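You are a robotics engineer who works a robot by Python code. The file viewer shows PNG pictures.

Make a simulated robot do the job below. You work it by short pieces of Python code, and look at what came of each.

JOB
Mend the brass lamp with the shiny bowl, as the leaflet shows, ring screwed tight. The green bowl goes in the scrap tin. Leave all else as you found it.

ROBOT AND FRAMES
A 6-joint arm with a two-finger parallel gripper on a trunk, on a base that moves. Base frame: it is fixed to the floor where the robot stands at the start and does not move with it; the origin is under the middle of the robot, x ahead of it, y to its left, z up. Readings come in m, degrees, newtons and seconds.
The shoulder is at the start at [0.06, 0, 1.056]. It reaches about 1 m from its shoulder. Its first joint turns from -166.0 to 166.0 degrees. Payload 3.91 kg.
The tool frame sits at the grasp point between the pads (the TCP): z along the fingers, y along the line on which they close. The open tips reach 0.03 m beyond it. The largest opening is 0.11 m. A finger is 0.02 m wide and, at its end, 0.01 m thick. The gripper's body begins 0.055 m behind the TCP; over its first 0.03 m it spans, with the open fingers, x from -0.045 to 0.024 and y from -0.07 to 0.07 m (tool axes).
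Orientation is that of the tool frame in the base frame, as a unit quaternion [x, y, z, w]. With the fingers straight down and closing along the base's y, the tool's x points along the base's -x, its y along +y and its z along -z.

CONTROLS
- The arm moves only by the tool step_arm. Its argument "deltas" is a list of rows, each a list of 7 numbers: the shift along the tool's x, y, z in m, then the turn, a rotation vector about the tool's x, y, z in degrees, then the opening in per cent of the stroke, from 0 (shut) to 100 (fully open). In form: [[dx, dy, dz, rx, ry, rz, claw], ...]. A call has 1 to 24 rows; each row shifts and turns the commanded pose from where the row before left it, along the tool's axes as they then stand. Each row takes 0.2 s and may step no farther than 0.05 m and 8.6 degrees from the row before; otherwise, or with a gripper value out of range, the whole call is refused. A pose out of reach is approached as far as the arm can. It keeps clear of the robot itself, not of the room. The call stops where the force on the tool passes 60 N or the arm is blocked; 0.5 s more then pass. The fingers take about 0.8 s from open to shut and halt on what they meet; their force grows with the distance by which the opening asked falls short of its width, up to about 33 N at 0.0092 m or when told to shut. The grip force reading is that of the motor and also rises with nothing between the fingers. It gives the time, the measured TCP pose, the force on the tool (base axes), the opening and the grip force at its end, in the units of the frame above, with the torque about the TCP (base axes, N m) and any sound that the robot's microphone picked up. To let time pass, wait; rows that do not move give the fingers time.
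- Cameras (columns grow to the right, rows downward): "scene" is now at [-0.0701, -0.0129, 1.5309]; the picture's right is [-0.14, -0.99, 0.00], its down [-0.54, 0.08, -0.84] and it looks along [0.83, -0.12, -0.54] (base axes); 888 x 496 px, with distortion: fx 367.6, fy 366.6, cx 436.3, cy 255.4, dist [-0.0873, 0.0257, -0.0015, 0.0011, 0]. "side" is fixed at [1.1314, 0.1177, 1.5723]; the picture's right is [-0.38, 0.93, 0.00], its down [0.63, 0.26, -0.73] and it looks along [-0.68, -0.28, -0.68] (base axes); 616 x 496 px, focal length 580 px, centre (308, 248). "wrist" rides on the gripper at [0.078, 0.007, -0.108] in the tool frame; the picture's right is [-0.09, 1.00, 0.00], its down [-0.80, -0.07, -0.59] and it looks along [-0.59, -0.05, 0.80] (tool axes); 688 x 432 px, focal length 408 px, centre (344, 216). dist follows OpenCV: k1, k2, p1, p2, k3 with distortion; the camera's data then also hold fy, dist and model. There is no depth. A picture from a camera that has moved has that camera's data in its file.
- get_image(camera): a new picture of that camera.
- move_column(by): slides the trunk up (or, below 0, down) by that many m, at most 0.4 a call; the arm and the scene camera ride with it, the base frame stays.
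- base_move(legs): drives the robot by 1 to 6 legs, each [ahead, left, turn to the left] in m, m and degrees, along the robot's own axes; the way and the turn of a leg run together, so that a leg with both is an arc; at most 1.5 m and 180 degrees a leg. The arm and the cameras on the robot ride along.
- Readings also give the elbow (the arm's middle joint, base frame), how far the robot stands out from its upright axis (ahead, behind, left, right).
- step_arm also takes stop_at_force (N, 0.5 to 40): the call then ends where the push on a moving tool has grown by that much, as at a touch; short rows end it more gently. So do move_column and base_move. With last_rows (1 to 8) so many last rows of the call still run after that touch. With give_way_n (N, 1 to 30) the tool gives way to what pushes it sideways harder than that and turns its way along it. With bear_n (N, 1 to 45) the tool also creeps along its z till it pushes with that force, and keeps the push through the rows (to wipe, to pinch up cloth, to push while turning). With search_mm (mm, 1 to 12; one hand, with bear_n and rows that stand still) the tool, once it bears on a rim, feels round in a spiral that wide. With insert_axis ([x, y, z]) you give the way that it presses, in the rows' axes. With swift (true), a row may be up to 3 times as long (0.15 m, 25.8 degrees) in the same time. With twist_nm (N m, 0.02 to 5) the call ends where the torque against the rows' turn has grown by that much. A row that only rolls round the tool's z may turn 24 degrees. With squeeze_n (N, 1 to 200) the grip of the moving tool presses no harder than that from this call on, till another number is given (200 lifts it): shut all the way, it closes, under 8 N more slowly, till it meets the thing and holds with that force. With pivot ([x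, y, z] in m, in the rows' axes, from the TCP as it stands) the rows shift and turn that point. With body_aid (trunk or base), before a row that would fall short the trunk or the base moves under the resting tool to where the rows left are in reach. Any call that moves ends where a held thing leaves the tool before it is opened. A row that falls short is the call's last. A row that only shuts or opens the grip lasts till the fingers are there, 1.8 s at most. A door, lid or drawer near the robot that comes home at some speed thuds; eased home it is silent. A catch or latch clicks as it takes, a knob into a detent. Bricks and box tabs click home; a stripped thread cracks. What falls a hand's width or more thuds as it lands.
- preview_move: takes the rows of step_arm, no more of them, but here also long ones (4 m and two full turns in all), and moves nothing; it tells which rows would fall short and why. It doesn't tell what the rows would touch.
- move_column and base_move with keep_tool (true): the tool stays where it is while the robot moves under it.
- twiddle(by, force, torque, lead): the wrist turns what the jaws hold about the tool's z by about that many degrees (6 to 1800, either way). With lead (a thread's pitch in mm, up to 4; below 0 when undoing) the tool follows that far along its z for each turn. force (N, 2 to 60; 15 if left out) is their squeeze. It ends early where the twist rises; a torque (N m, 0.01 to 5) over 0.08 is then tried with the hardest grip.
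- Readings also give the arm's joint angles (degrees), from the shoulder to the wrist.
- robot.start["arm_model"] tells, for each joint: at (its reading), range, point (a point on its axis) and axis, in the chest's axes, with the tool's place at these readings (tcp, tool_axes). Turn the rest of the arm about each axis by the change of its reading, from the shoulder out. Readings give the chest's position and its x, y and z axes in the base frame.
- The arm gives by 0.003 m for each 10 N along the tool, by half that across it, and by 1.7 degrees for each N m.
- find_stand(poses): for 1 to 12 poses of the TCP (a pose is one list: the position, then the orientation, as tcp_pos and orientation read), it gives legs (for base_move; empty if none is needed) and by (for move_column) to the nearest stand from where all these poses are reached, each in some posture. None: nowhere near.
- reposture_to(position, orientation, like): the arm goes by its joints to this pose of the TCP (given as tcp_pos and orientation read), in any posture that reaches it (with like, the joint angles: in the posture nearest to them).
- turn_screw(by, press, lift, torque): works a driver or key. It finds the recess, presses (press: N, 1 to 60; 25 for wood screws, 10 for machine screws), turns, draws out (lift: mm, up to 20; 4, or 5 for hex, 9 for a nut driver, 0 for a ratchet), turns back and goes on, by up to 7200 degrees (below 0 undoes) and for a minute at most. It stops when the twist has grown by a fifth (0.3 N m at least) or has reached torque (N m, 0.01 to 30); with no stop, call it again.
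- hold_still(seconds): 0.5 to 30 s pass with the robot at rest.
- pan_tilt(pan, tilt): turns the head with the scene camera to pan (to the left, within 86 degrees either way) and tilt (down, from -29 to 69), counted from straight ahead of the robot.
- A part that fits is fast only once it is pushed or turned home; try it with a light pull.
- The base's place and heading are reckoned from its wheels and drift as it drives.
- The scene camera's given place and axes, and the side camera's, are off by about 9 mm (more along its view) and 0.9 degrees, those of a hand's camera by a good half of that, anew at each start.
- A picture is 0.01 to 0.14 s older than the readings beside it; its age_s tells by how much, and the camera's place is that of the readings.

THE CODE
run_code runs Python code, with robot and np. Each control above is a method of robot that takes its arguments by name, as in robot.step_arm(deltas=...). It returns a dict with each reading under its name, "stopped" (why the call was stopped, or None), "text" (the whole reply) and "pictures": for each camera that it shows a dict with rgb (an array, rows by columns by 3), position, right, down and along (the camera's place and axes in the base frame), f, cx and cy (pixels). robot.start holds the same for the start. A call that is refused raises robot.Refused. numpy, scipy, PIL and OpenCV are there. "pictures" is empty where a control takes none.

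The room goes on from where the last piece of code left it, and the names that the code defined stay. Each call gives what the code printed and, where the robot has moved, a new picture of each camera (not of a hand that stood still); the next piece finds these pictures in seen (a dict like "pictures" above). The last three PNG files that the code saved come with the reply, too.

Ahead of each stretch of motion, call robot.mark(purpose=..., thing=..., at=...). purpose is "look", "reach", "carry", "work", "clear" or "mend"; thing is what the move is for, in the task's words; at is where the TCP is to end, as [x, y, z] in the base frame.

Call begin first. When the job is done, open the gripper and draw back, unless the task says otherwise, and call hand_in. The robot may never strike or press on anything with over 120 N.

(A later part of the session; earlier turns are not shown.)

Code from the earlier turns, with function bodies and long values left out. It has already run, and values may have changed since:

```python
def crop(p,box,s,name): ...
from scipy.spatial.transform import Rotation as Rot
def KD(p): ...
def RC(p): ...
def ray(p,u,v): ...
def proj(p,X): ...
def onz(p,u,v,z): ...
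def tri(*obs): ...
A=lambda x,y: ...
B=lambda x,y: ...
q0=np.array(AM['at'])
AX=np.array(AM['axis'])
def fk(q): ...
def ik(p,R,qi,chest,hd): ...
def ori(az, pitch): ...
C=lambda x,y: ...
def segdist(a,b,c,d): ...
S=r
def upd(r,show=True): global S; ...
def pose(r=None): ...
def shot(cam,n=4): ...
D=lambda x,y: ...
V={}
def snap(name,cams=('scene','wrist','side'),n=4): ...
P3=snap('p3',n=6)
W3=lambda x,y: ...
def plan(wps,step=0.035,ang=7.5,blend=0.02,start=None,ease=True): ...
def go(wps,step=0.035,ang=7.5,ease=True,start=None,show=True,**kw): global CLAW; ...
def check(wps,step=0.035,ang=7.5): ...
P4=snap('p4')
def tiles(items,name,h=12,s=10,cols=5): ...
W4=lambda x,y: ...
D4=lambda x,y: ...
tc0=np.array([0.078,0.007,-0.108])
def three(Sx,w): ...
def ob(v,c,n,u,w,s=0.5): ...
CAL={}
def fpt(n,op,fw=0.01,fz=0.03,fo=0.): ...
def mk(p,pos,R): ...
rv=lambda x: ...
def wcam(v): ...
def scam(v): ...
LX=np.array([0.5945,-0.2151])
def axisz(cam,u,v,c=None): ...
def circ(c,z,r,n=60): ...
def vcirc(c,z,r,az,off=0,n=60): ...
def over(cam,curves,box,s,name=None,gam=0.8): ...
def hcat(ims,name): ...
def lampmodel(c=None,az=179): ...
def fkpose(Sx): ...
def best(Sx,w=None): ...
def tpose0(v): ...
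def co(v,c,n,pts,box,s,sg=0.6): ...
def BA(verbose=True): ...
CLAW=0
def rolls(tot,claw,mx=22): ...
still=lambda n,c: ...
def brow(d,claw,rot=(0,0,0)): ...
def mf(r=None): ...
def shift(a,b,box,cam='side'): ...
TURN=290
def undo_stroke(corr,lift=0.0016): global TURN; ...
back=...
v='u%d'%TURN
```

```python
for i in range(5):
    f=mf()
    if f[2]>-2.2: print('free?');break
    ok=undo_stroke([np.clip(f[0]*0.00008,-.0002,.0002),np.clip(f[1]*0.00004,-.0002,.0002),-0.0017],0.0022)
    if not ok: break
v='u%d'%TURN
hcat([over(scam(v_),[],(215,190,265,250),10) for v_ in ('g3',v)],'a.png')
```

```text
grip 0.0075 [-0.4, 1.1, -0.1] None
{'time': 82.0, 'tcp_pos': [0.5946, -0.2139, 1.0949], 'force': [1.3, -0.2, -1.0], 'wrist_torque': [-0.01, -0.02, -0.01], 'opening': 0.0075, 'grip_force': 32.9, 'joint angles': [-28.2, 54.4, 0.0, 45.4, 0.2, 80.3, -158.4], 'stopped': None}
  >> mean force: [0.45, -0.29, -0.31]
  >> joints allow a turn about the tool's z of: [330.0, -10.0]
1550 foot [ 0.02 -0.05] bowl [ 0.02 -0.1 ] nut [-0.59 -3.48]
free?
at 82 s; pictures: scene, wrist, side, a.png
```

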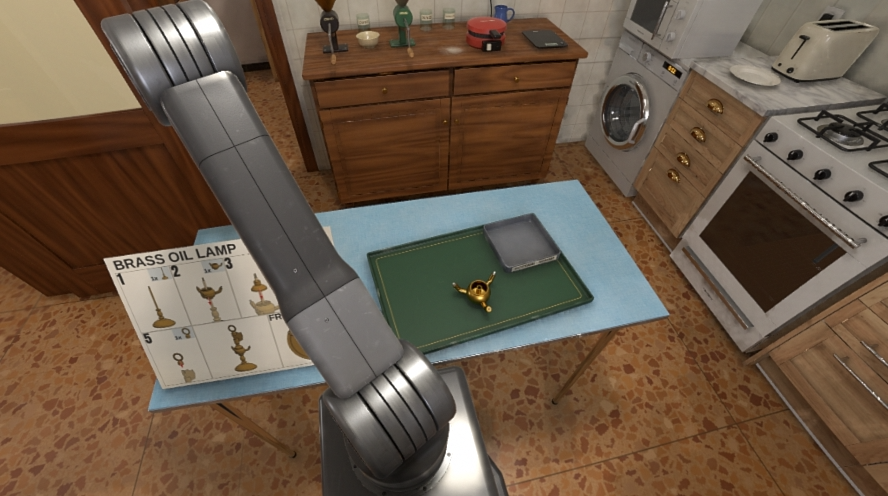

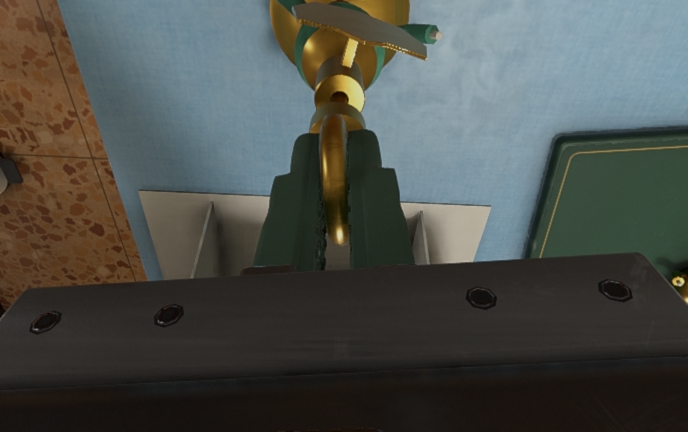

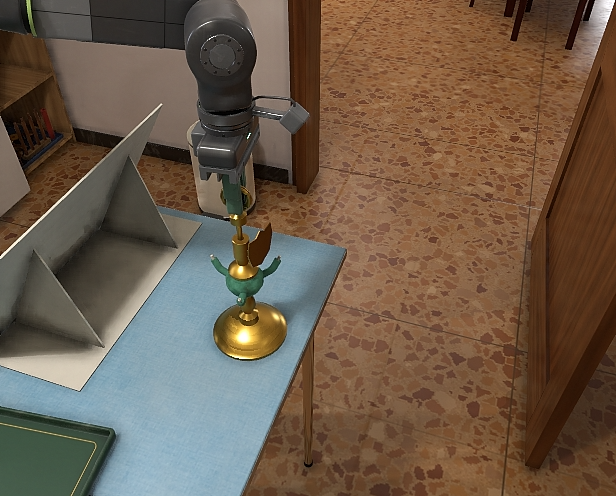

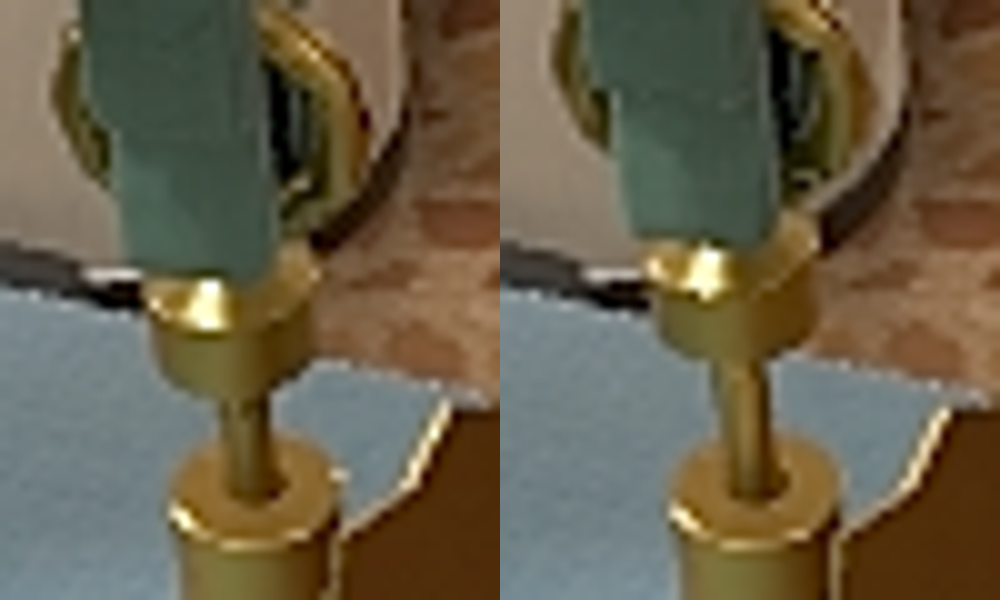

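```python
cw3=wcam('p3');cs=scam('p5')
E1=onz(cw3,110.5,32,1.064);E0=onz(cs,161,104,1.064);print(E0,E1)
cu=wcam('u1550');print('tray corner',onz(cu,553,138,0.818),onz(cw3,208,102,0.818),'edge',onz(cu,687,131,0.818),onz(cw3,0,140,0.818))
s3=P3['scene'];F3=lambda x,y:(s3,440+x/7-.5,200+y/7-.5)
print('line corner scene',onz(P4['scene'],376,259,0.807),CAL['X']['line'])
print('tin',[onz(*F3(*p),0.835)[:2] for p in ((297,178),(648,88),(843,362),(465,474))],'bowl',onz(*F3(266,610),0.85))
def wristc(q,ch,hd=95.44):
    _,_,pts=fk(q);q2=np.array(q,float)
    R=np.eye(3)
    for i in (0,1,3): R=R@Rot.from_rotvec(AX[i]/np.linalg.norm(AX[i])*np.radians(q[i]-q0[i])).as_matrix()
    return Rot.from_euler('z',hd,degrees=True).apply(pts[4]+R@AX[4]*0.245)+ch
def clr(q,pts,p,R,ch):
    wc=wristc(q,ch);return round(segdist(pts[4],wc,E0,E1),3),round(segdist(pts[5],p+R[:,2]*.03,E0,E1),3),round(segdist(p+R@tc0,p+R@tc0,E0,E1),3)
def check(wps,step=0.035,ang=7.5,start=None):
    rows,out=plan(wps,step,ang,start=start);q=S['joint angles'];ch=np.array(S['chest position'])
    for i,(p,R) in enumerate(out):
        q,e,pts=ik(p,R,q,ch,95.44)
        if i%3==0 or i==len(out)-1: print(i,p,q.round(0),round(e,4),'leaflet',np.array(clr(q,pts,p,R,ch)))
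ch=np.array(S['chest position'])
for xy in [(0.93,-0.355),(0.97,-0.33),(0.99,-0.33),(1.0,-0.4),(1.07,-0.31),(0.78,-0.2),(0.85,-0.2),(0.92,-0.2),(0.98,-0.52)]:
    p=np.r_[xy,0.85];R=ori(30,90);q,e,pts=ik(p,R,[0,55,0,90,0,30,-100],ch,95.44);print(xy,q.round(0),np.array(clr(q,pts,p,R,ch)))
for az in (143,):
  for pt in (45,50,55):
    R=ori(az,pt);p=np.r_[LX,0.925]-R[:,2]*.018;q,e,pts=ik(p,R,[-20,55,0,73,49,23,112],ch,95.44);print('bowl',q.round(0),np.array(clr(q,pts,p,R,ch)))
```

```text
[ 0.391  -0.4698  1.064 ] [ 0.8066 -0.4414  1.064 ]
tray corner [ 0.8281 -0.2986  0.818 ] [ 0.8378 -0.305   0.818 ] edge [ 0.9617 -0.2732  0.818 ] [ 1.1213 -0.2487  0.818 ]
line corner scene [ 0.8514 -0.3086  0.807 ] [ 0.8655 -0.3193  0.8069]
tin [array([ 1.1531, -0.2421]), array([ 1.3087, -0.207 ]), array([ 1.3402, -0.362 ]), array([ 1.1844, -0.3978])] bowl [ 1.0981 -0.4588  0.85  ]
(0.93, -0.355) [  -0.   56.    0.   97.   -0.   26. -114.] [0.091 0.151 0.252]
(0.97, -0.33) [   5.   58.    0.   92.   -0.   30. -119.] [0.134 0.198 0.295]
(0.99, -0.33) [   7.   58.    0.   92.   -0.   30. -122.] [0.15  0.215 0.311]
(1.0, -0.4) [   9.   55.    0.  103.   -0.   22. -123.] [0.134 0.198 0.294]
(1.07, -0.31) [  16.   60.    0.   84.   -0.   35. -131.] [0.22  0.294 0.387]
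(0.78, -0.2) [ -13.   68.    0.   64.   -0.   48. -102.] [0.146 0.243 0.297]
(0.85, -0.2) [  -6.   67.    0.   66.   -0.   47. -108.] [0.151 0.245 0.316]
(0.92, -0.2) [   0.   66.    0.   67.   -0.   47. -115.] [0.167 0.267 0.347]
(0.98, -0.52) [   7.   53.    0.  124.   -1.    3. -120.] [0.134 0.191 0.27 ]
bowl [-18.  56.   0.  75.  69.  22.  90.] [0.16  0.138 0.223]
bowl [-20.  56.   0.  74.  52.  22. 108.] [0.161 0.15  0.232]
bowl [-22.  56.   0.  73.  38.  23. 124.] [0.161 0.162 0.24 ]
at 82 s; pictures: none, as the robot has not moved
```

```python
RINGSPOT=np.array([0.985,-0.415])
robot.mark(purpose="carry",thing="the ring, to the tray",at=[0.985,-0.415,0.859])
pf,Rf=tpose0('u1550');print(pf,Rot.from_matrix(Rf@ori(102,90).T).as_rotvec(degrees=True))
wps=[(pf+[0,0,0.025],Rf,0,0.008),(pf+[0,0,0.05],Rf,0,0.02),([0.88,-0.28,1.08],ori(25,90),0),([0.985,-0.40,0.96],ori(0,90),0),(np.r_[RINGSPOT,0.90],ori(0,90),0,0.025),(np.r_[RINGSPOT,0.87],ori(0,90),0,0.02)]
check(wps,0.04,8,start=(pf,Rf))
go(wps,0.04,8,start=(pf,Rf))
snap('r1')
```

```text
[ 0.5936 -0.2142  1.0947] [-0.2727  0.0477 -0.0502]
0 [ 0.5936 -0.2142  1.0966] [ -28.   54.    0.   45.    0.   81. -158.] 0.0 leaflet [0.274 0.241 0.349]
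3 [ 0.5936 -0.2142  1.1208] [ -28.   53.    0.   43.    0.   84. -158.] 0.0 leaflet [0.288 0.243 0.36 ]
6 [ 0.6417 -0.2252  1.1338] [ -25.   48.    0.   51.    0.   81. -148.] 0.0 leaflet [0.305 0.23  0.352]
9 [ 0.7309 -0.2457  1.1137] [ -19.   43.    0.   64.    0.   73. -131.] 0.0 leaflet [0.297 0.201 0.309]
12 [ 0.8198 -0.2662  1.0936] [ -11.   39.    0.   74.    0.   67. -115.] 0.0 leaflet [0.279 0.176 0.272]
15 [ 0.9005 -0.3035  1.0565] [  -3.   37.    0.   85.   -0.   58. -102.] 0.0 leaflet [0.237 0.167 0.253]
18 [ 0.9636 -0.3756  0.9844] [  4.  38.   0. 100.  -0.  42. -94.] 0.0 leaflet [0.168 0.17  0.246]
21 [ 0.985  -0.4116  0.9122] [  7.  45.   0. 107.  -0.  28. -91.] 0.0 leaflet [0.129 0.181 0.261]
24 [ 0.985 -0.415  0.87 ] [  7.  51.   0. 107.  -0.  22. -91.] 0.0 leaflet [0.117 0.18  0.271]
{'time': 88.4, 'tcp_pos': [0.985, -0.4117, 0.8664], 'force': [0.6, 0.0, -0.3], 'wrist_torque': [-0.03, 0.01, 0.04], 'opening': 0.0075, 'grip_force': 32.6, 'joint angles': [7.1, 51.8, 0.0, 106.3, 1.1, 21.7, -92.6], 'stopped': None}
  >> joints allow a turn about the tool's z of: [260.0, -80.0]
rows 25 err mm [ 0.   3.3 -3.6] deg [0.11 0.46 0.  ]
at 88 s; pictures: scene, wrist, side
```

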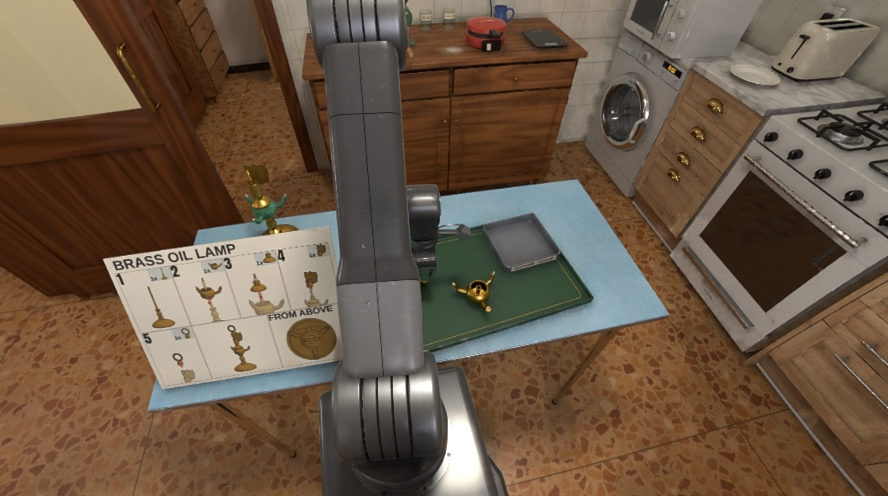

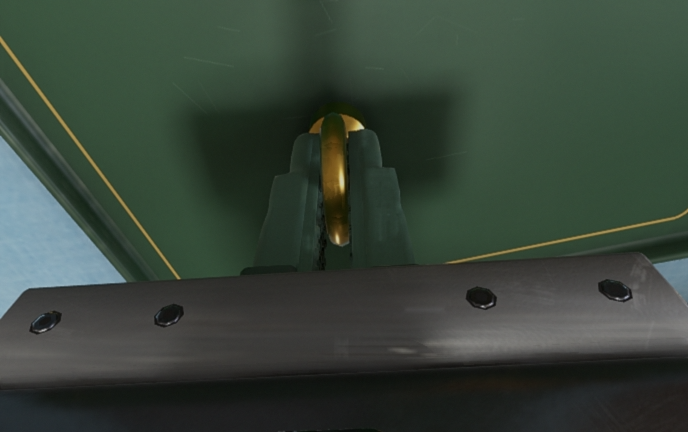

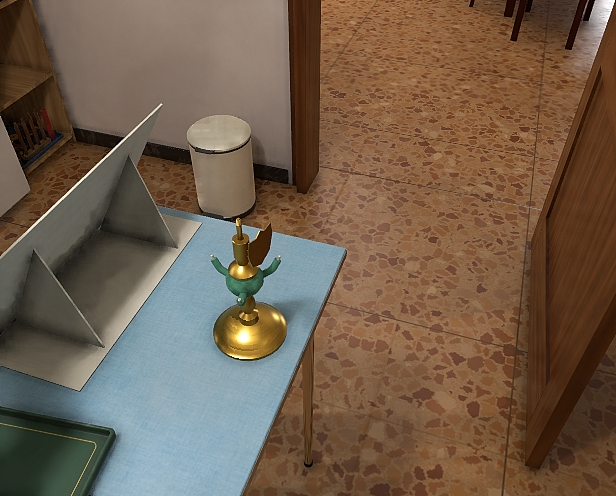

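```python
CMD=[tpose0('r1')[0],rv([0,0.4,0.1])@ori(0,90)]
def run(rows,show=True,**kw):
    global CLAW
    r=upd(robot.step_arm(deltas=rows,**kw),show);p,R=CMD
    for w in rows: p=p+R@np.array(w[:3]);R=R@rv(w[3:6])
    pm,Rm=best(S,r['pictures'].get('wrist'))
    if show: print('   meas-cmd mm',((pm-p)*1e3).round(1),'deg',Rot.from_matrix(Rm@R.T).as_rotvec(degrees=True).round(2),'best',pm)
    if r['stopped'] or 'bear_n' in kw or 'give_way_n' in kw or np.linalg.norm(pm-p)>0.006: p=pm
    CMD[:]=[p,R];CLAW=rows[-1][6];return r
def go(wps,step=0.04,ang=8,ease=True,pre=[],post=[],**kw):
    global CLAW
    if pre: CLAW=pre[-1][6]
    rows,out=plan(wps,step,ang,ease=ease,start=tuple(CMD));rows=pre+rows+post;print('rows',len(rows))
    for i in range(0,len(rows),24):
        r=run(rows[i:i+24],i+24>=len(rows),**kw)
        if r['stopped']: print('STOPPED',r['stopped']);break
    return r
def nrows(wps,step=0.04,ang=8): return len(plan(wps,step,ang,start=tuple(CMD))[0])
go([(np.r_[CMD[0][:2],0.851],ori(0,90),0)],step=0.0015,ease=False,stop_at_force=2.5)
snap('r2',('wrist',),2)
```

```text
rows 11
{'time': 90.4, 'tcp_pos': [0.9843, -0.4113, 0.8584], 'force': [0.4, -0.3, -1.2], 'wrist_torque': [0.01, 0.01, 0.0], 'opening': 0.0075, 'grip_force': 32.5, 'joint angles': [6.9, 53.0, 0.0, 106.3, 0.2, 20.4, -91.6], 'stopped': "stopped in row 8: the force on the tool changed by as much as was asked; the commanded pose now lies on the row's line, as far along as the tool got"}
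  >> joints allow a turn about the tool's z of: [260.0, -80.0]
  >> stopped in row 8: the force on the tool changed by as much as was asked; the commanded pose now lies on the row's line, as far along as the tool got
   meas-cmd mm [-0.2  0.7  7.5] deg [ 0.19  0.06 -0.08] best [ 0.9847 -0.4115  0.8585]
STOPPED stopped in row 8: the force on the tool changed by as much as was asked; the commanded pose now lies on the row's line, as far along as the tool got
at 90 s; pictures: scene, wrist, side
```

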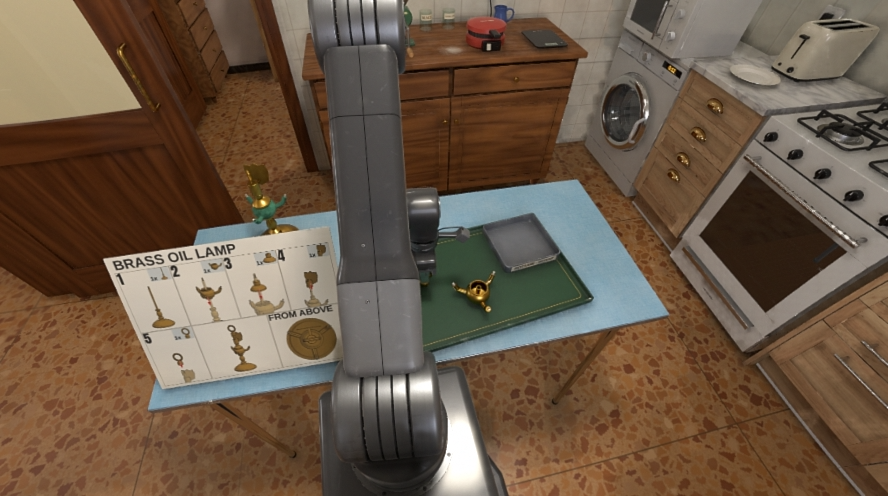

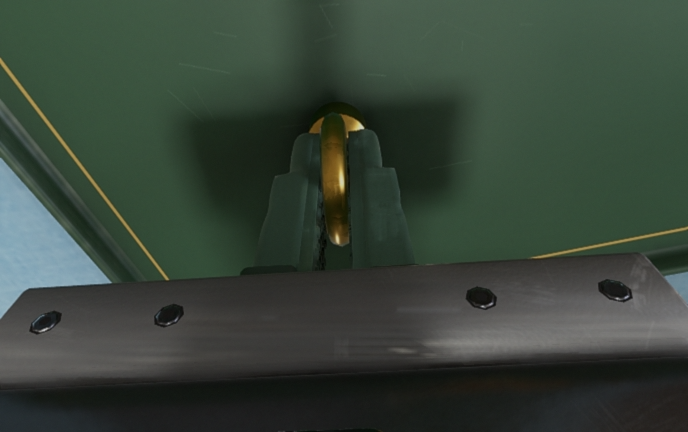

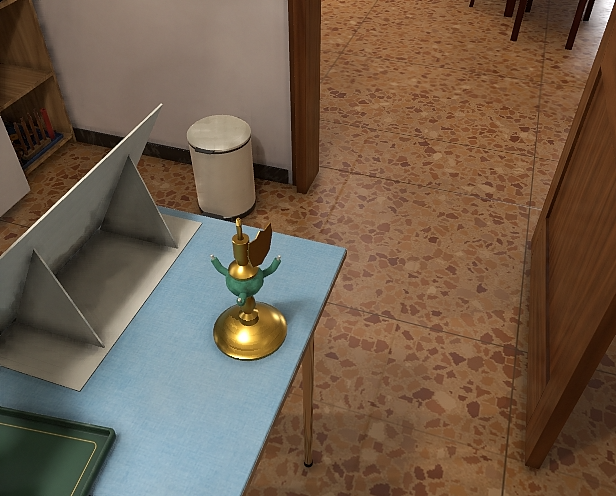

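```python
RING_PUT=(CMD[0].copy(),CMD[1].copy());ZTRAY=0.8063
LX=np.array([0.5939,-0.2141])
cs=scam('r1')
def onplane(cam,u,v,az,off):
    n=np.array([np.cos(np.radians(az)),np.sin(np.radians(az)),0]);o,d=ray(cam,u,v);t=(off-(o-np.r_[LX,0])@n)/(d@n);X=o+t*d
    return round(float((X-np.r_[LX,0])@np.array([-n[1],n[0],0])),4),round(float(X[2]),4)
cu=wcam('u1550')
a=onz(cu,292,10,1.036);b=onz(cu,427,57,1.036);print(a,b,'plate normal az',np.degrees(np.arctan2(*(b-a)[1::-1]))+90,(a+b)/2-np.r_[LX,0])
for n,(x,y) in dict(c1=(588,385),c2=(400,568),pk=(492,452),b1=(435,782),b2=(510,762),s1=(590,620),s2=(398,690)).items(): print(n,onplane(cs,205+x/9-.5,180+y/9-.5,82,0.035))
for n in ('sp1','sp2','sp3'):
    d=CAL['X'][n][:2]-LX;print(n,np.degrees(np.arctan2(d[1],d[0])),np.hypot(*d))
m=[circ(LX,1.036,0.004,16),circ(LX,1.046,0.003,12),circ(LX,1.0105,0.012,30),circ(LX,0.977,0.012,30),circ(LX,0.964,0.009,30)]
hcat([over(cs,[],(218,210,278,290),11),over(cs,m,(218,210,278,290),11)],'a.png')
crop(V['r1']['scene'],(225,150,305,245),10,'b.png')
```

```text
[ 0.5713 -0.1719  1.036 ] [ 0.6252 -0.1818  1.036 ] plate normal az 79.6158214412284 [0.0044 0.0372 1.036 ]
c1 (0.0276, 1.0348)
c2 (-0.0236, 1.0362)
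pk (0.0014, 1.0406)
b1 (-0.0199, 0.9872)
b2 (-0.0, 0.9747)
s1 (0.0243, 0.9867)
s2 (-0.0269, 1.0132)
sp1 -97.6733427307194 0.06076476041690522
sp2 141.2734929830386 0.060936272952056746
sp3 21.72363365864989 0.06108185201705073
at 90 s; pictures: a.png, b.png
```

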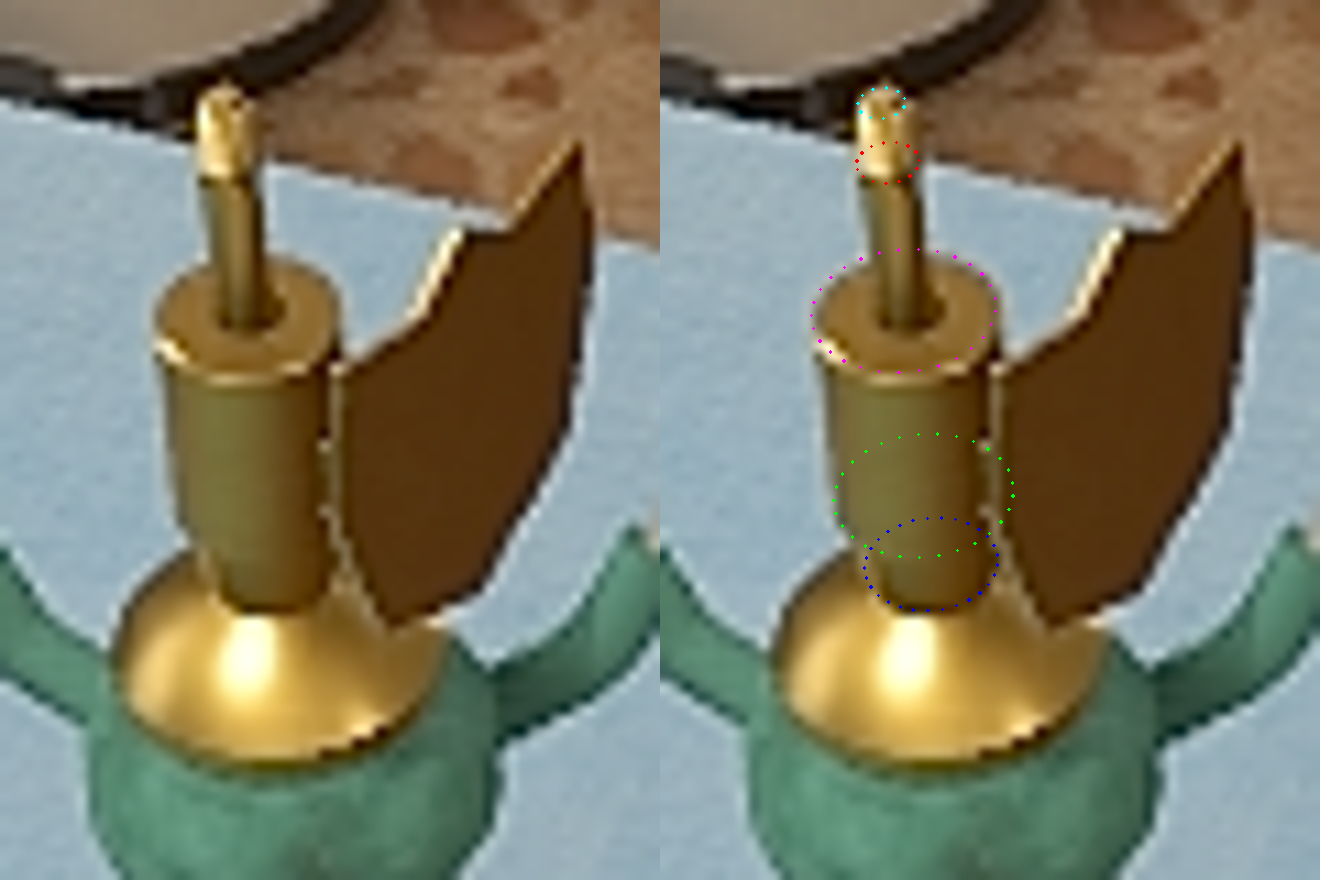

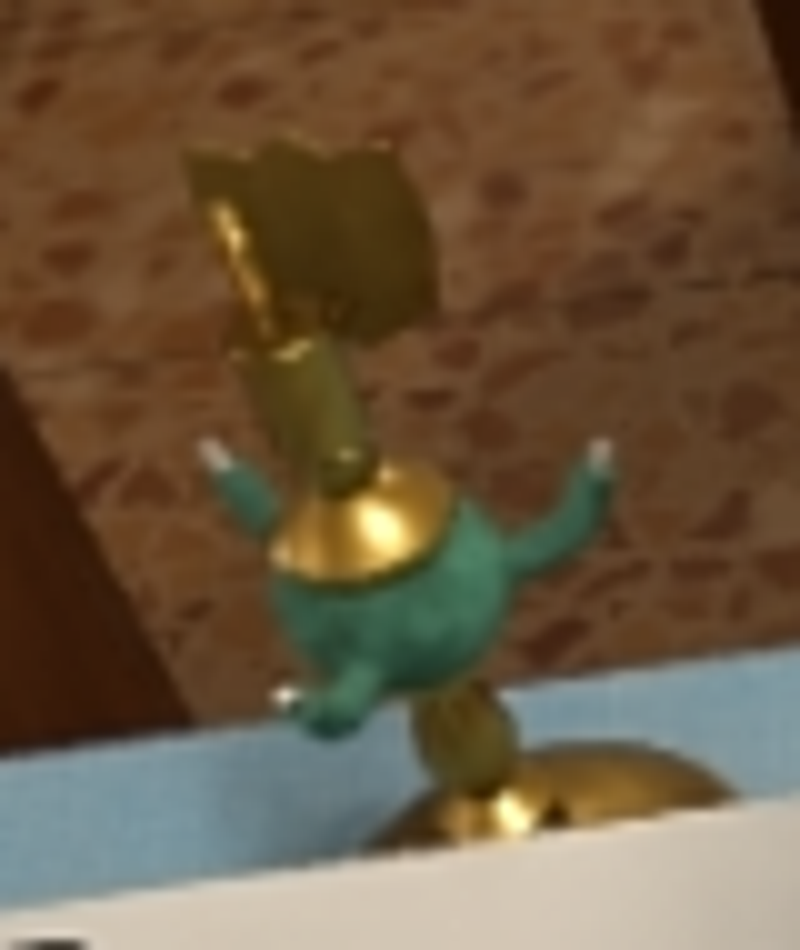

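```python
robot.mark(purpose="clear",thing="the ring",at=[0.985,-0.4115,0.92])
p=CMD[0].copy()
go([(p+[0,0,0.06],ori(0,90),35,0.025)],pre=still(1,28))
snap('r3',('wrist',),3)
robot.mark(purpose="reach",thing="the lamp's shield",at=[0.594,-0.214,1.015])
wps=[([0.975,-0.39,0.98],ori(-5,90),40),([0.88,-0.28,1.09],ori(-35,90),45),([0.65,-0.22,1.115],ori(-95,90),45),(np.r_[LX,1.105],ori(261,90),45),(np.r_[LX,1.05],ori(261,90),45,0.02)]
print(nrows(wps));go(wps)
snap('s1')
m=[circ(LX,1.046,0.003,12),circ(LX,1.010,0.012,30),circ(LX,0.976,0.012,30),circ(LX,0.964,0.009,30)]
hcat([over(scam('s1'),m,(195,170,285,290),6),over(wcam('s1'),m,(250,20,440,260),3.5)],'a.png')
crop(V['r3']['wrist'],(200,0,480,200),3,'b.png')
```

```text
rows 6
{'time': 92.4, 'tcp_pos': [0.9846, -0.4115, 0.9205], 'force': [0.1, -0.9, -0.2], 'wrist_torque': [-0.02, 0.01, 0.04], 'opening': 0.0387, 'grip_force': 0.0, 'joint angles': [6.9, 44.0, 0.0, 107.0, 0.1, 28.7, -91.6], 'stopped': None}
  >> joints allow a turn about the tool's z of: [260.0, -80.0]
   meas-cmd mm [ 0.2 -0.3  1.5] deg [0.2  0.05 0.02] best [ 0.9849 -0.4117  0.9199]
20
rows 20
{'time': 97.4, 'tcp_pos': [0.5946, -0.2155, 1.052], 'force': [0.1, 0.9, -0.6], 'wrist_torque': [0.0, -0.02, 0.0], 'opening': 0.0499, 'grip_force': 0.2, 'joint angles': [-28.3, 56.1, 0.0, 49.4, 0.0, 74.4, 42.7], 'stopped': None}
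  >> joints allow a turn about the tool's z of: [130.0, -210.0]
   meas-cmd mm [ 0.6 -2.3  1.3] deg [ 0.05 -0.03 -0.02] best [ 0.5945 -0.2164  1.0513]
at 97 s; pictures: scene, wrist, side, a.png, b.png
```

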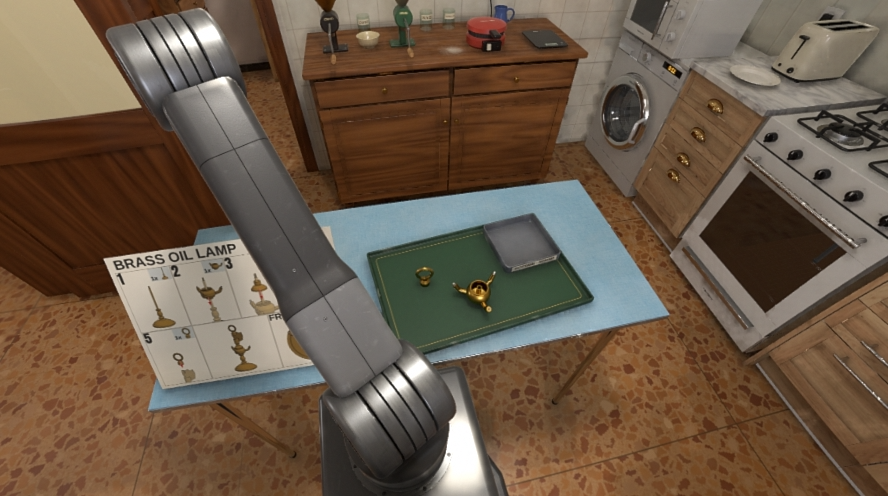

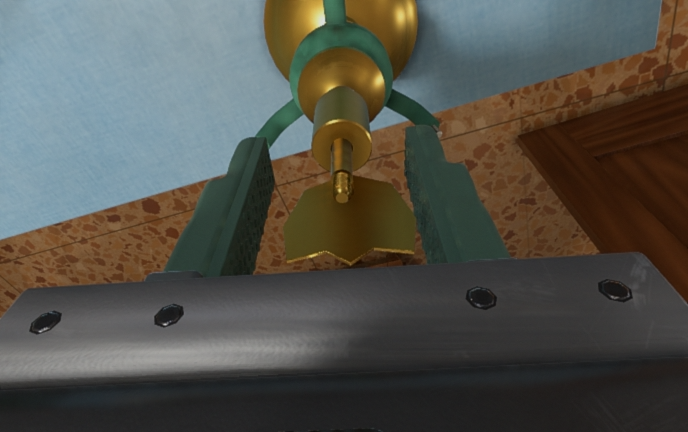

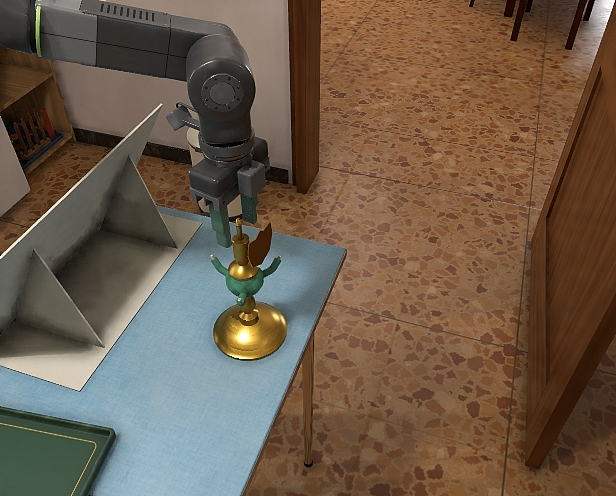

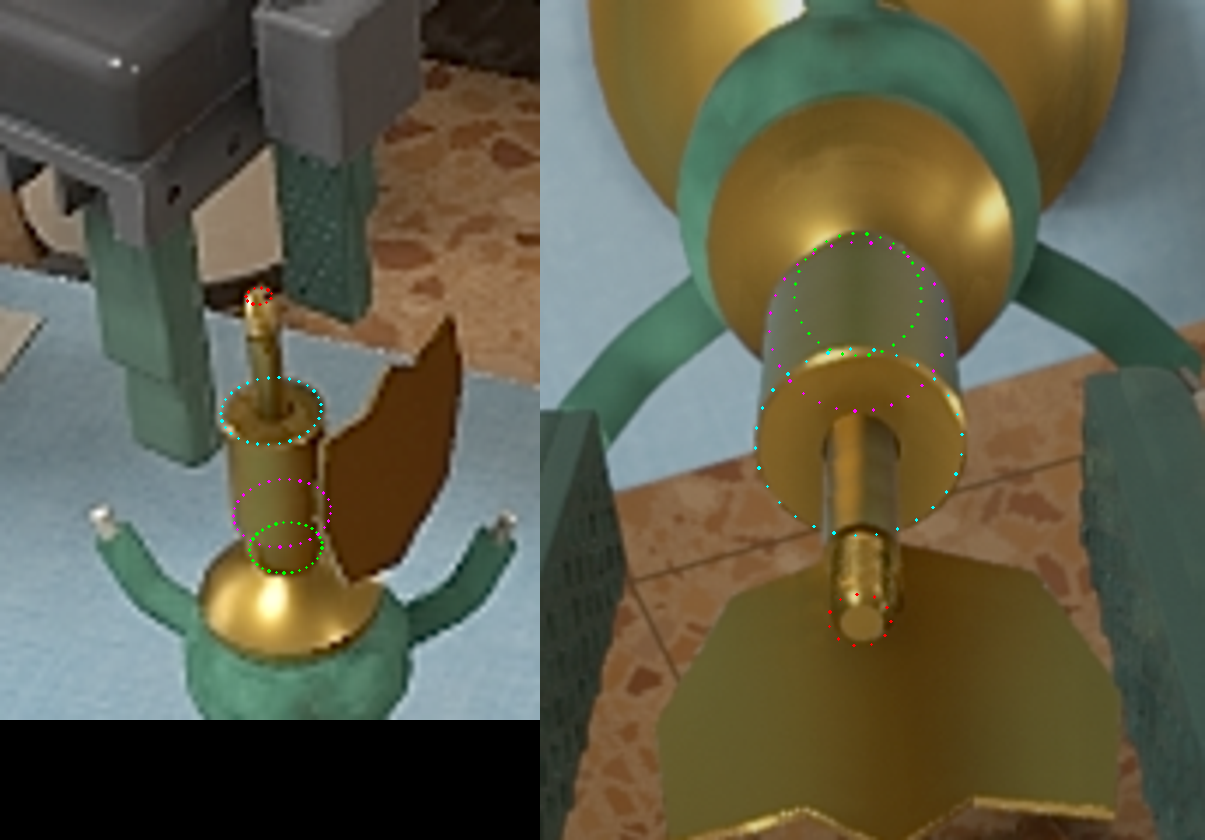

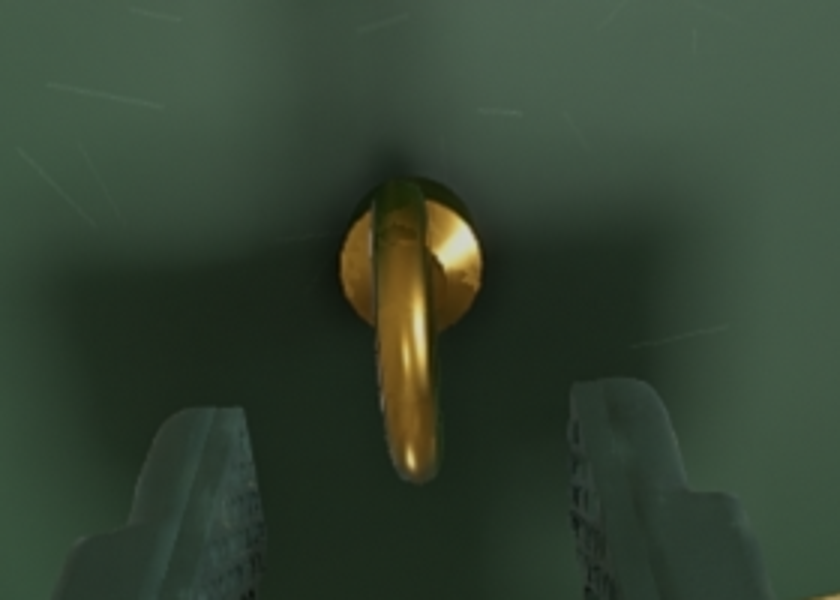

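```python
CMD[0]=tpose0('s1')[0]
go([(np.r_[LX,1.03],ori(261,90),40),(np.r_[LX,1.015],ori(261,90),34)],step=0.015,post=still(1,0)+still(2,0))
snap('s2',('wrist','side'),3)
m=[circ(LX,1.046,0.002,12),circ(LX,1.010,0.012,30),circ(LX,0.976,0.012,30)]
hcat([over(scam('s2'),m,(195,170,285,290),6),over(wcam('s2'),m,(250,60,440,280),3.5)],'a.png')
```

```text
rows 8
{'time': 99.8, 'tcp_pos': [0.593, -0.2137, 1.0142], 'force': [0.7, -1.6, 0.6], 'wrist_torque': [-0.01, 0.0, -0.02], 'opening': 0.0241, 'grip_force': 33.0, 'joint angles': [-28.3, 58.9, 0.0, 50.2, -0.4, 70.8, 42.9], 'stopped': None}
  >> mean force: [1.05, -1.82, -0.23]
  >> joints allow a turn about the tool's z of: [130.0, -210.0]
   meas-cmd mm [-0.7  0.3 -0.8] deg [ 0.24 -0.27  0.02] best [ 0.5932 -0.2138  1.0142]
at 100 s; pictures: scene, wrist, side, a.png
```

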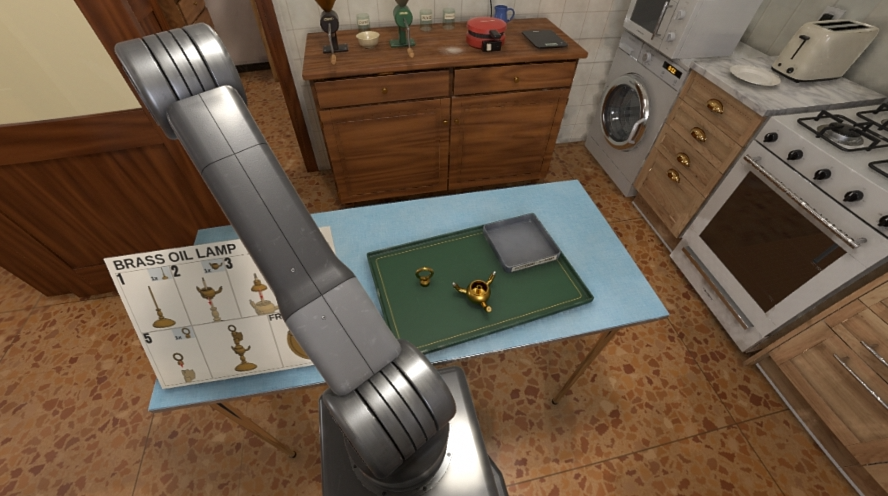

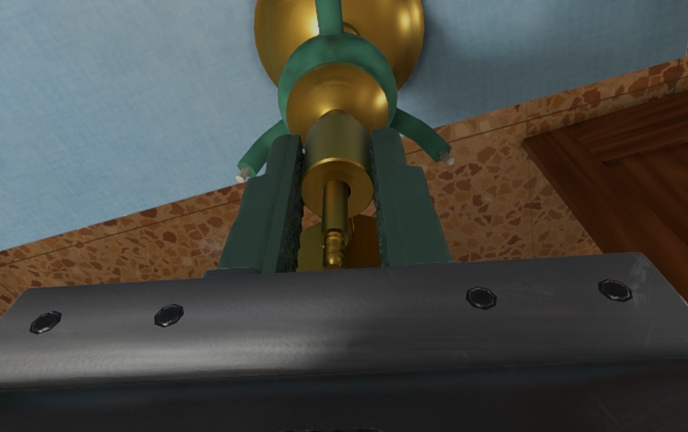

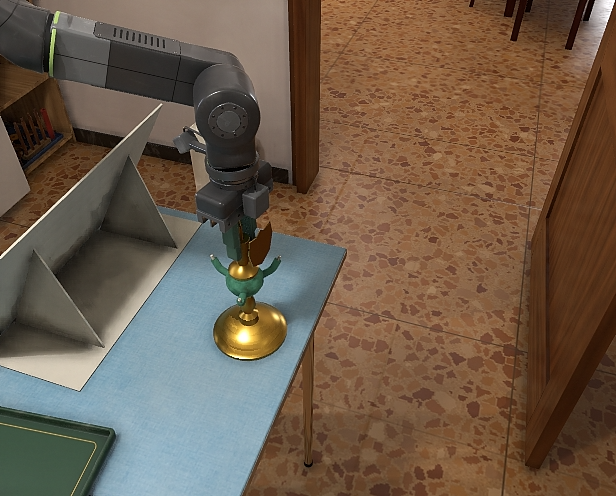

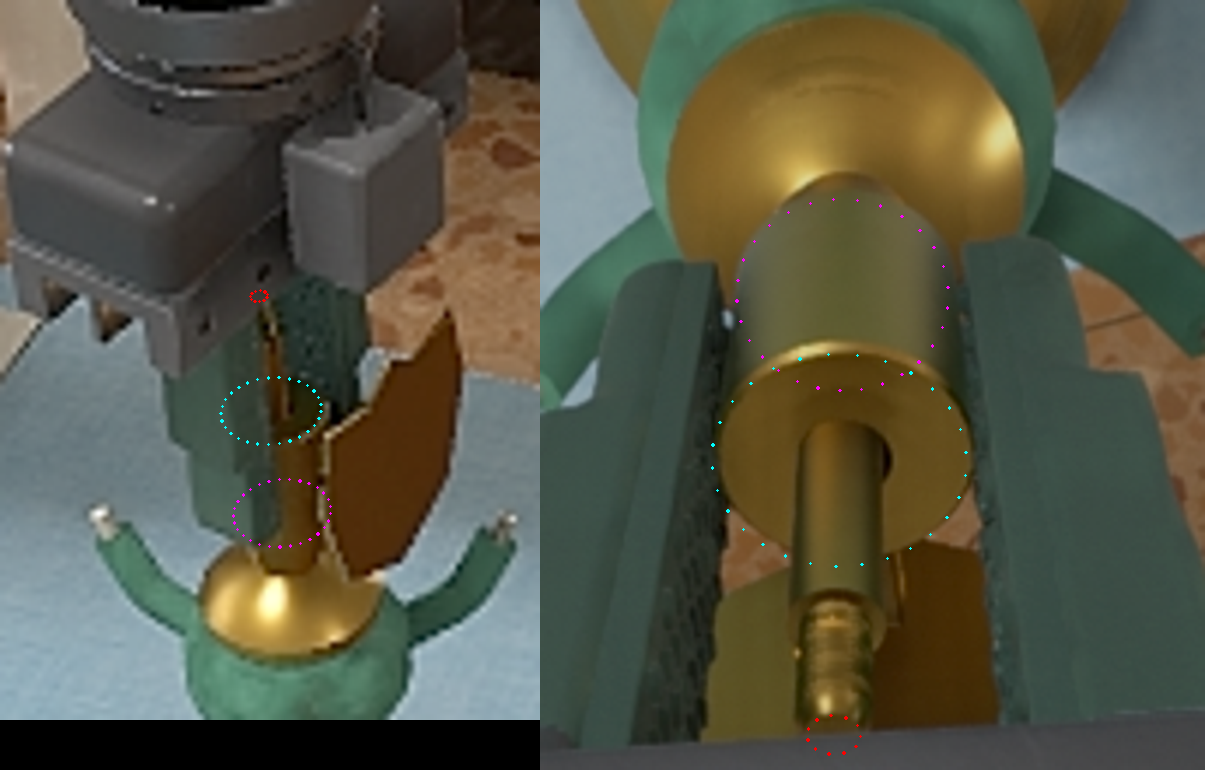

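```python
SHSPOT=np.array([1.06,-0.335])
robot.mark(purpose="carry",thing="the shield, to the tray",at=[1.06,-0.335,0.845])
p=CMD[0]+[0.0006,-0.0006,0]
r_=go([(p+[0,0,0.004],CMD[1],0),(p+[0,0,0.08],CMD[1],0)],step=0.005,stop_at_force=6)
snap('s3',('wrist','side'),3)
if not r_['stopped']:
    wps=[(CMD[0]+[0,0,0.03],ori(261,90),0,0.02),([0.92,-0.26,1.09],ori(261,90),0),(np.r_[SHSPOT,0.96]+[-0.01,0.005,0],ori(261,90),0),(np.r_[SHSPOT,0.90],ori(261,90),0,0.03),(np.r_[SHSPOT,0.856],ori(261,90),0,0.02)]
    go(wps)
    snap('s4',('wrist',),2)
    go([(np.r_[SHSPOT,0.838],ori(261,90),0)],step=0.0015,ease=False,stop_at_force=2.5)
    snap('s5',('wrist','scene'),3)
    hcat([over(wcam(v),[],(250,40,440,280),2.4) for v in ('s3','s4','s5')],'a.png')
over(scam('s3'),[],(195,120,295,300),6,'b.png')
```

```text
rows 19
{'time': 104.1, 'tcp_pos': [0.5927, -0.2134, 1.0943], 'force': [0.0, -0.1, -1.1], 'wrist_torque': [-0.02, -0.01, 0.02], 'opening': 0.0241, 'grip_force': 33.5, 'joint angles': [-28.3, 54.1, 0.0, 46.0, -0.3, 79.8, 42.8], 'stopped': None}
  >> joints allow a turn about the tool's z of: [130.0, -210.0]
   meas-cmd mm [-1.2  0.5 -0.7] deg [ 0.21 -0.24  0.03] best [ 0.5933 -0.2142  1.0943]
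rows 21
{'time': 109.3, 'tcp_pos': [1.0595, -0.3324, 0.8551], 'force': [-0.5, -0.4, -1.0], 'wrist_torque': [0.02, -0.04, 0.01], 'opening': 0.0241, 'grip_force': 33.1, 'joint angles': [15.3, 57.9, 0.0, 89.6, -0.3, 32.2, -0.7], 'stopped': None}
  >> joints allow a turn about the tool's z of: [170.0, -170.0]
   meas-cmd mm [-1.   1.7 -0.9] deg [ 0.18 -0.16  0.08] best [ 1.059  -0.3333  0.8551]
rows 12
{'time': 111.6, 'tcp_pos': [1.0591, -0.3331, 0.8467], 'force': [-0.4, 1.0, -0.5], 'wrist_torque': [0.01, 0.01, 0.03], 'opening': 0.0241, 'grip_force': 33.4, 'joint angles': [15.4, 59.1, 0.0, 89.5, -0.2, 31.1, -0.7], 'stopped': "stopped in row 9: the force on the tool changed by as much as was asked; the commanded pose now lies on the row's line, as far along as the tool got"}
  >> joints allow a turn about the tool's z of: [170.0, -170.0]
  >> stopped in row 9: the force on the tool changed by as much as was asked; the commanded pose now lies on the row's line, as far along as the tool got
   meas-cmd mm [-1.   0.7  7.9] deg [ 0.23 -0.09 -0.01] best [ 1.059  -0.3343  0.8459]
STOPPED stopped in row 9: the force on the tool changed by as much as was asked; the commanded pose now lies on the row's line, as far along as the tool got
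at 112 s; pictures: scene, wrist, side, a.png, b.png
```

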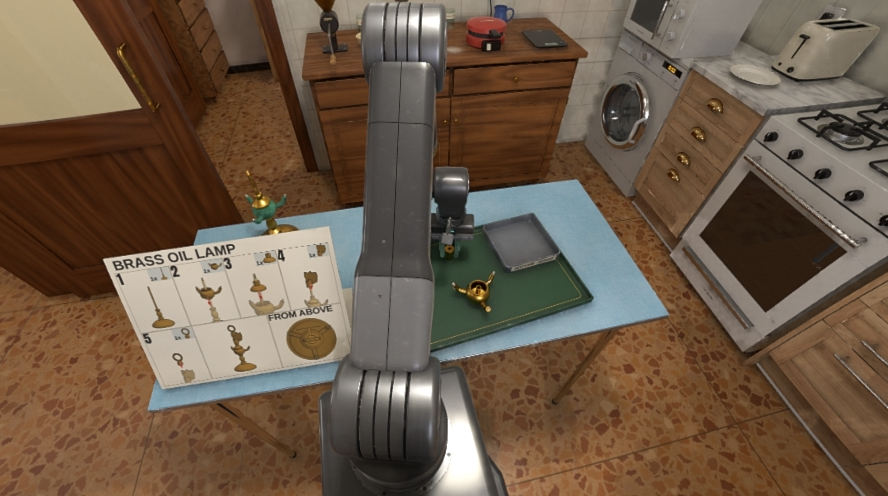

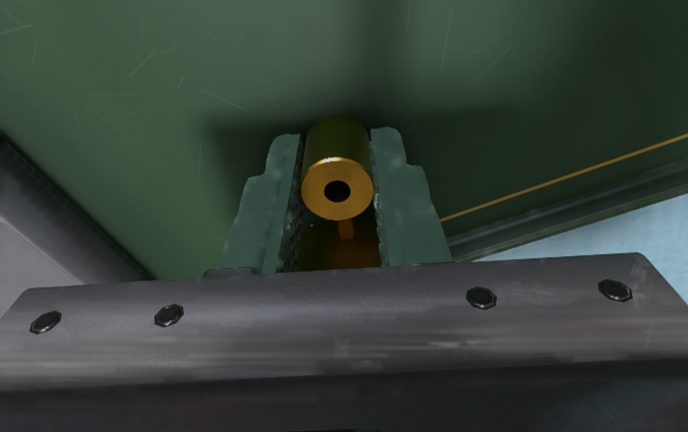

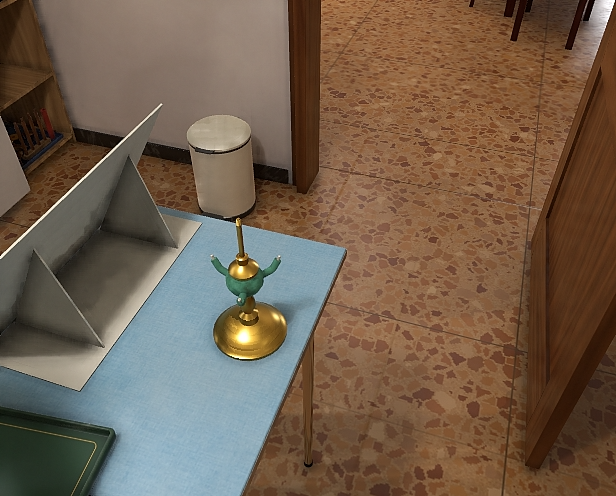

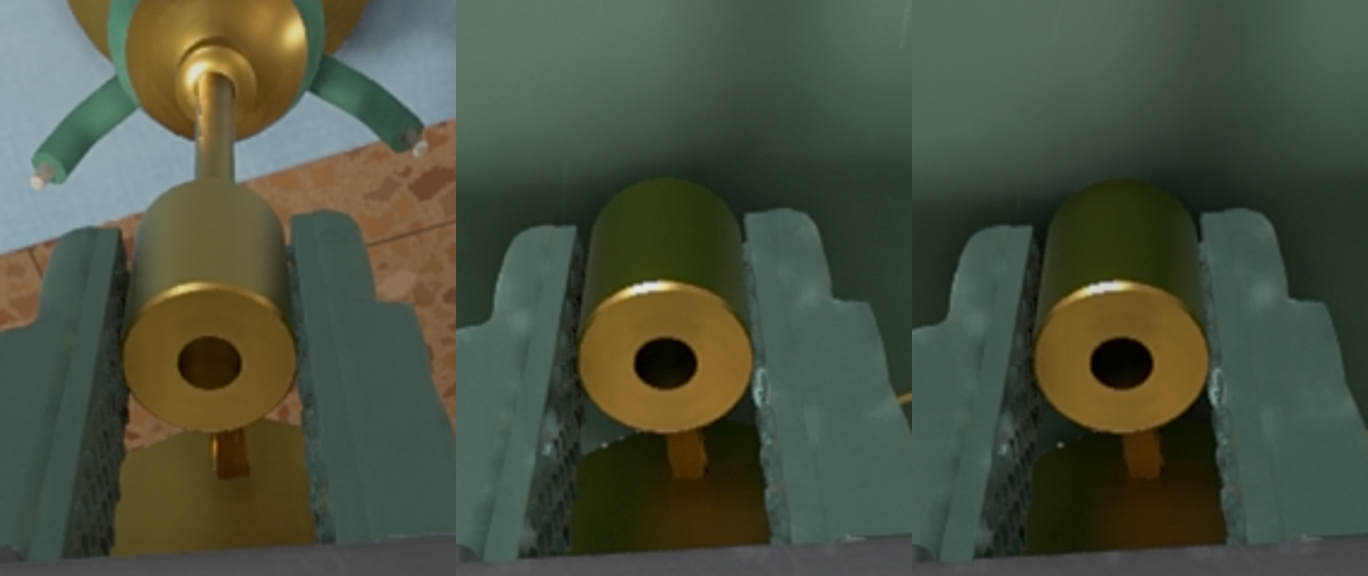

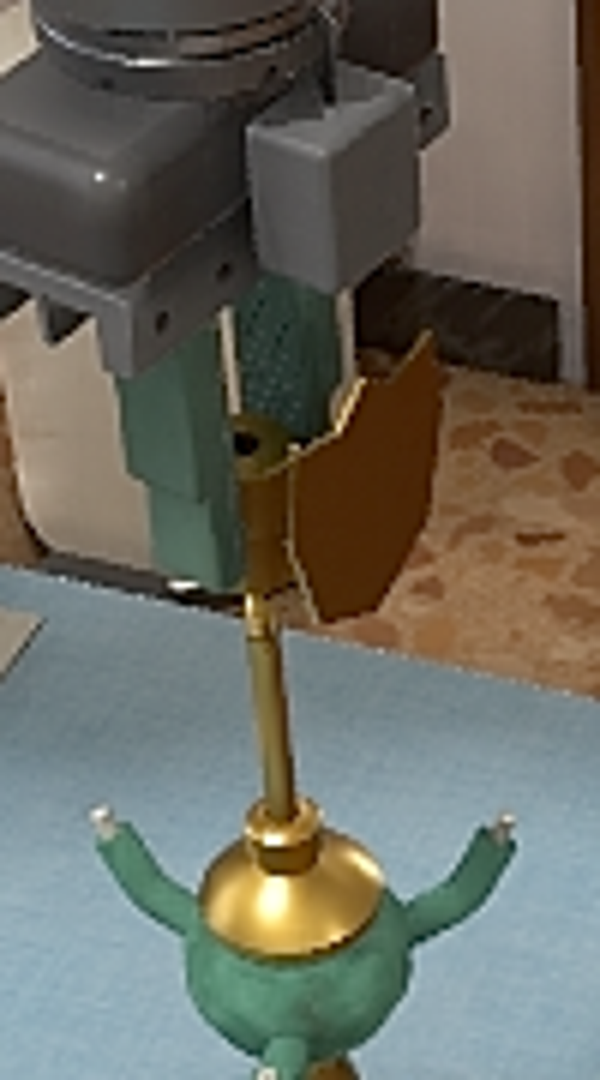

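```python
SH_PUT=(CMD[0].copy(),CMD[1].copy())
robot.mark(purpose="clear",thing="the shield",at=[1.06,-0.335,0.93])
run(still(1,34))
snap('s6',('wrist','scene','side'),3)
m=[circ(LX,0.9746,0.0092,30),circ(LX,0.963,0.0085,30),circ(LX,0.947,0.0225,40)]
hcat([over(wcam('s6'),[],(250,40,440,280),2.4),over(wcam('s3'),m,(290,20,390,120),5.7)],'a.png')
hcat([over(scam('s6'),[],(218,240,278,300),11),over(scam('s6'),m,(218,240,278,300),11)],'b.png')
crop(V['s6']['scene'],(235,165,295,235),12,'c.png')
```

```text
{'time': 112.4, 'tcp_pos': [1.0595, -0.3332, 0.847], 'force': [0.1, 0.2, -0.8], 'wrist_torque': [0.0, 0.0, -0.02], 'opening': 0.0373, 'grip_force': 0.1, 'joint angles': [15.4, 59.1, 0.0, 89.4, -0.2, 31.2, -0.8], 'stopped': None}
  >> mean force: [-0.47, 0.18, -0.33]
  >> joints allow a turn about the tool's z of: [170.0, -170.0]
   meas-cmd mm [0.3 0.3 0.3] deg [ 0.19 -0.13  0.04] best [ 1.0593 -0.334   0.8461]
at 112 s; pictures: scene, wrist, side, a.png, b.png, c.png
```

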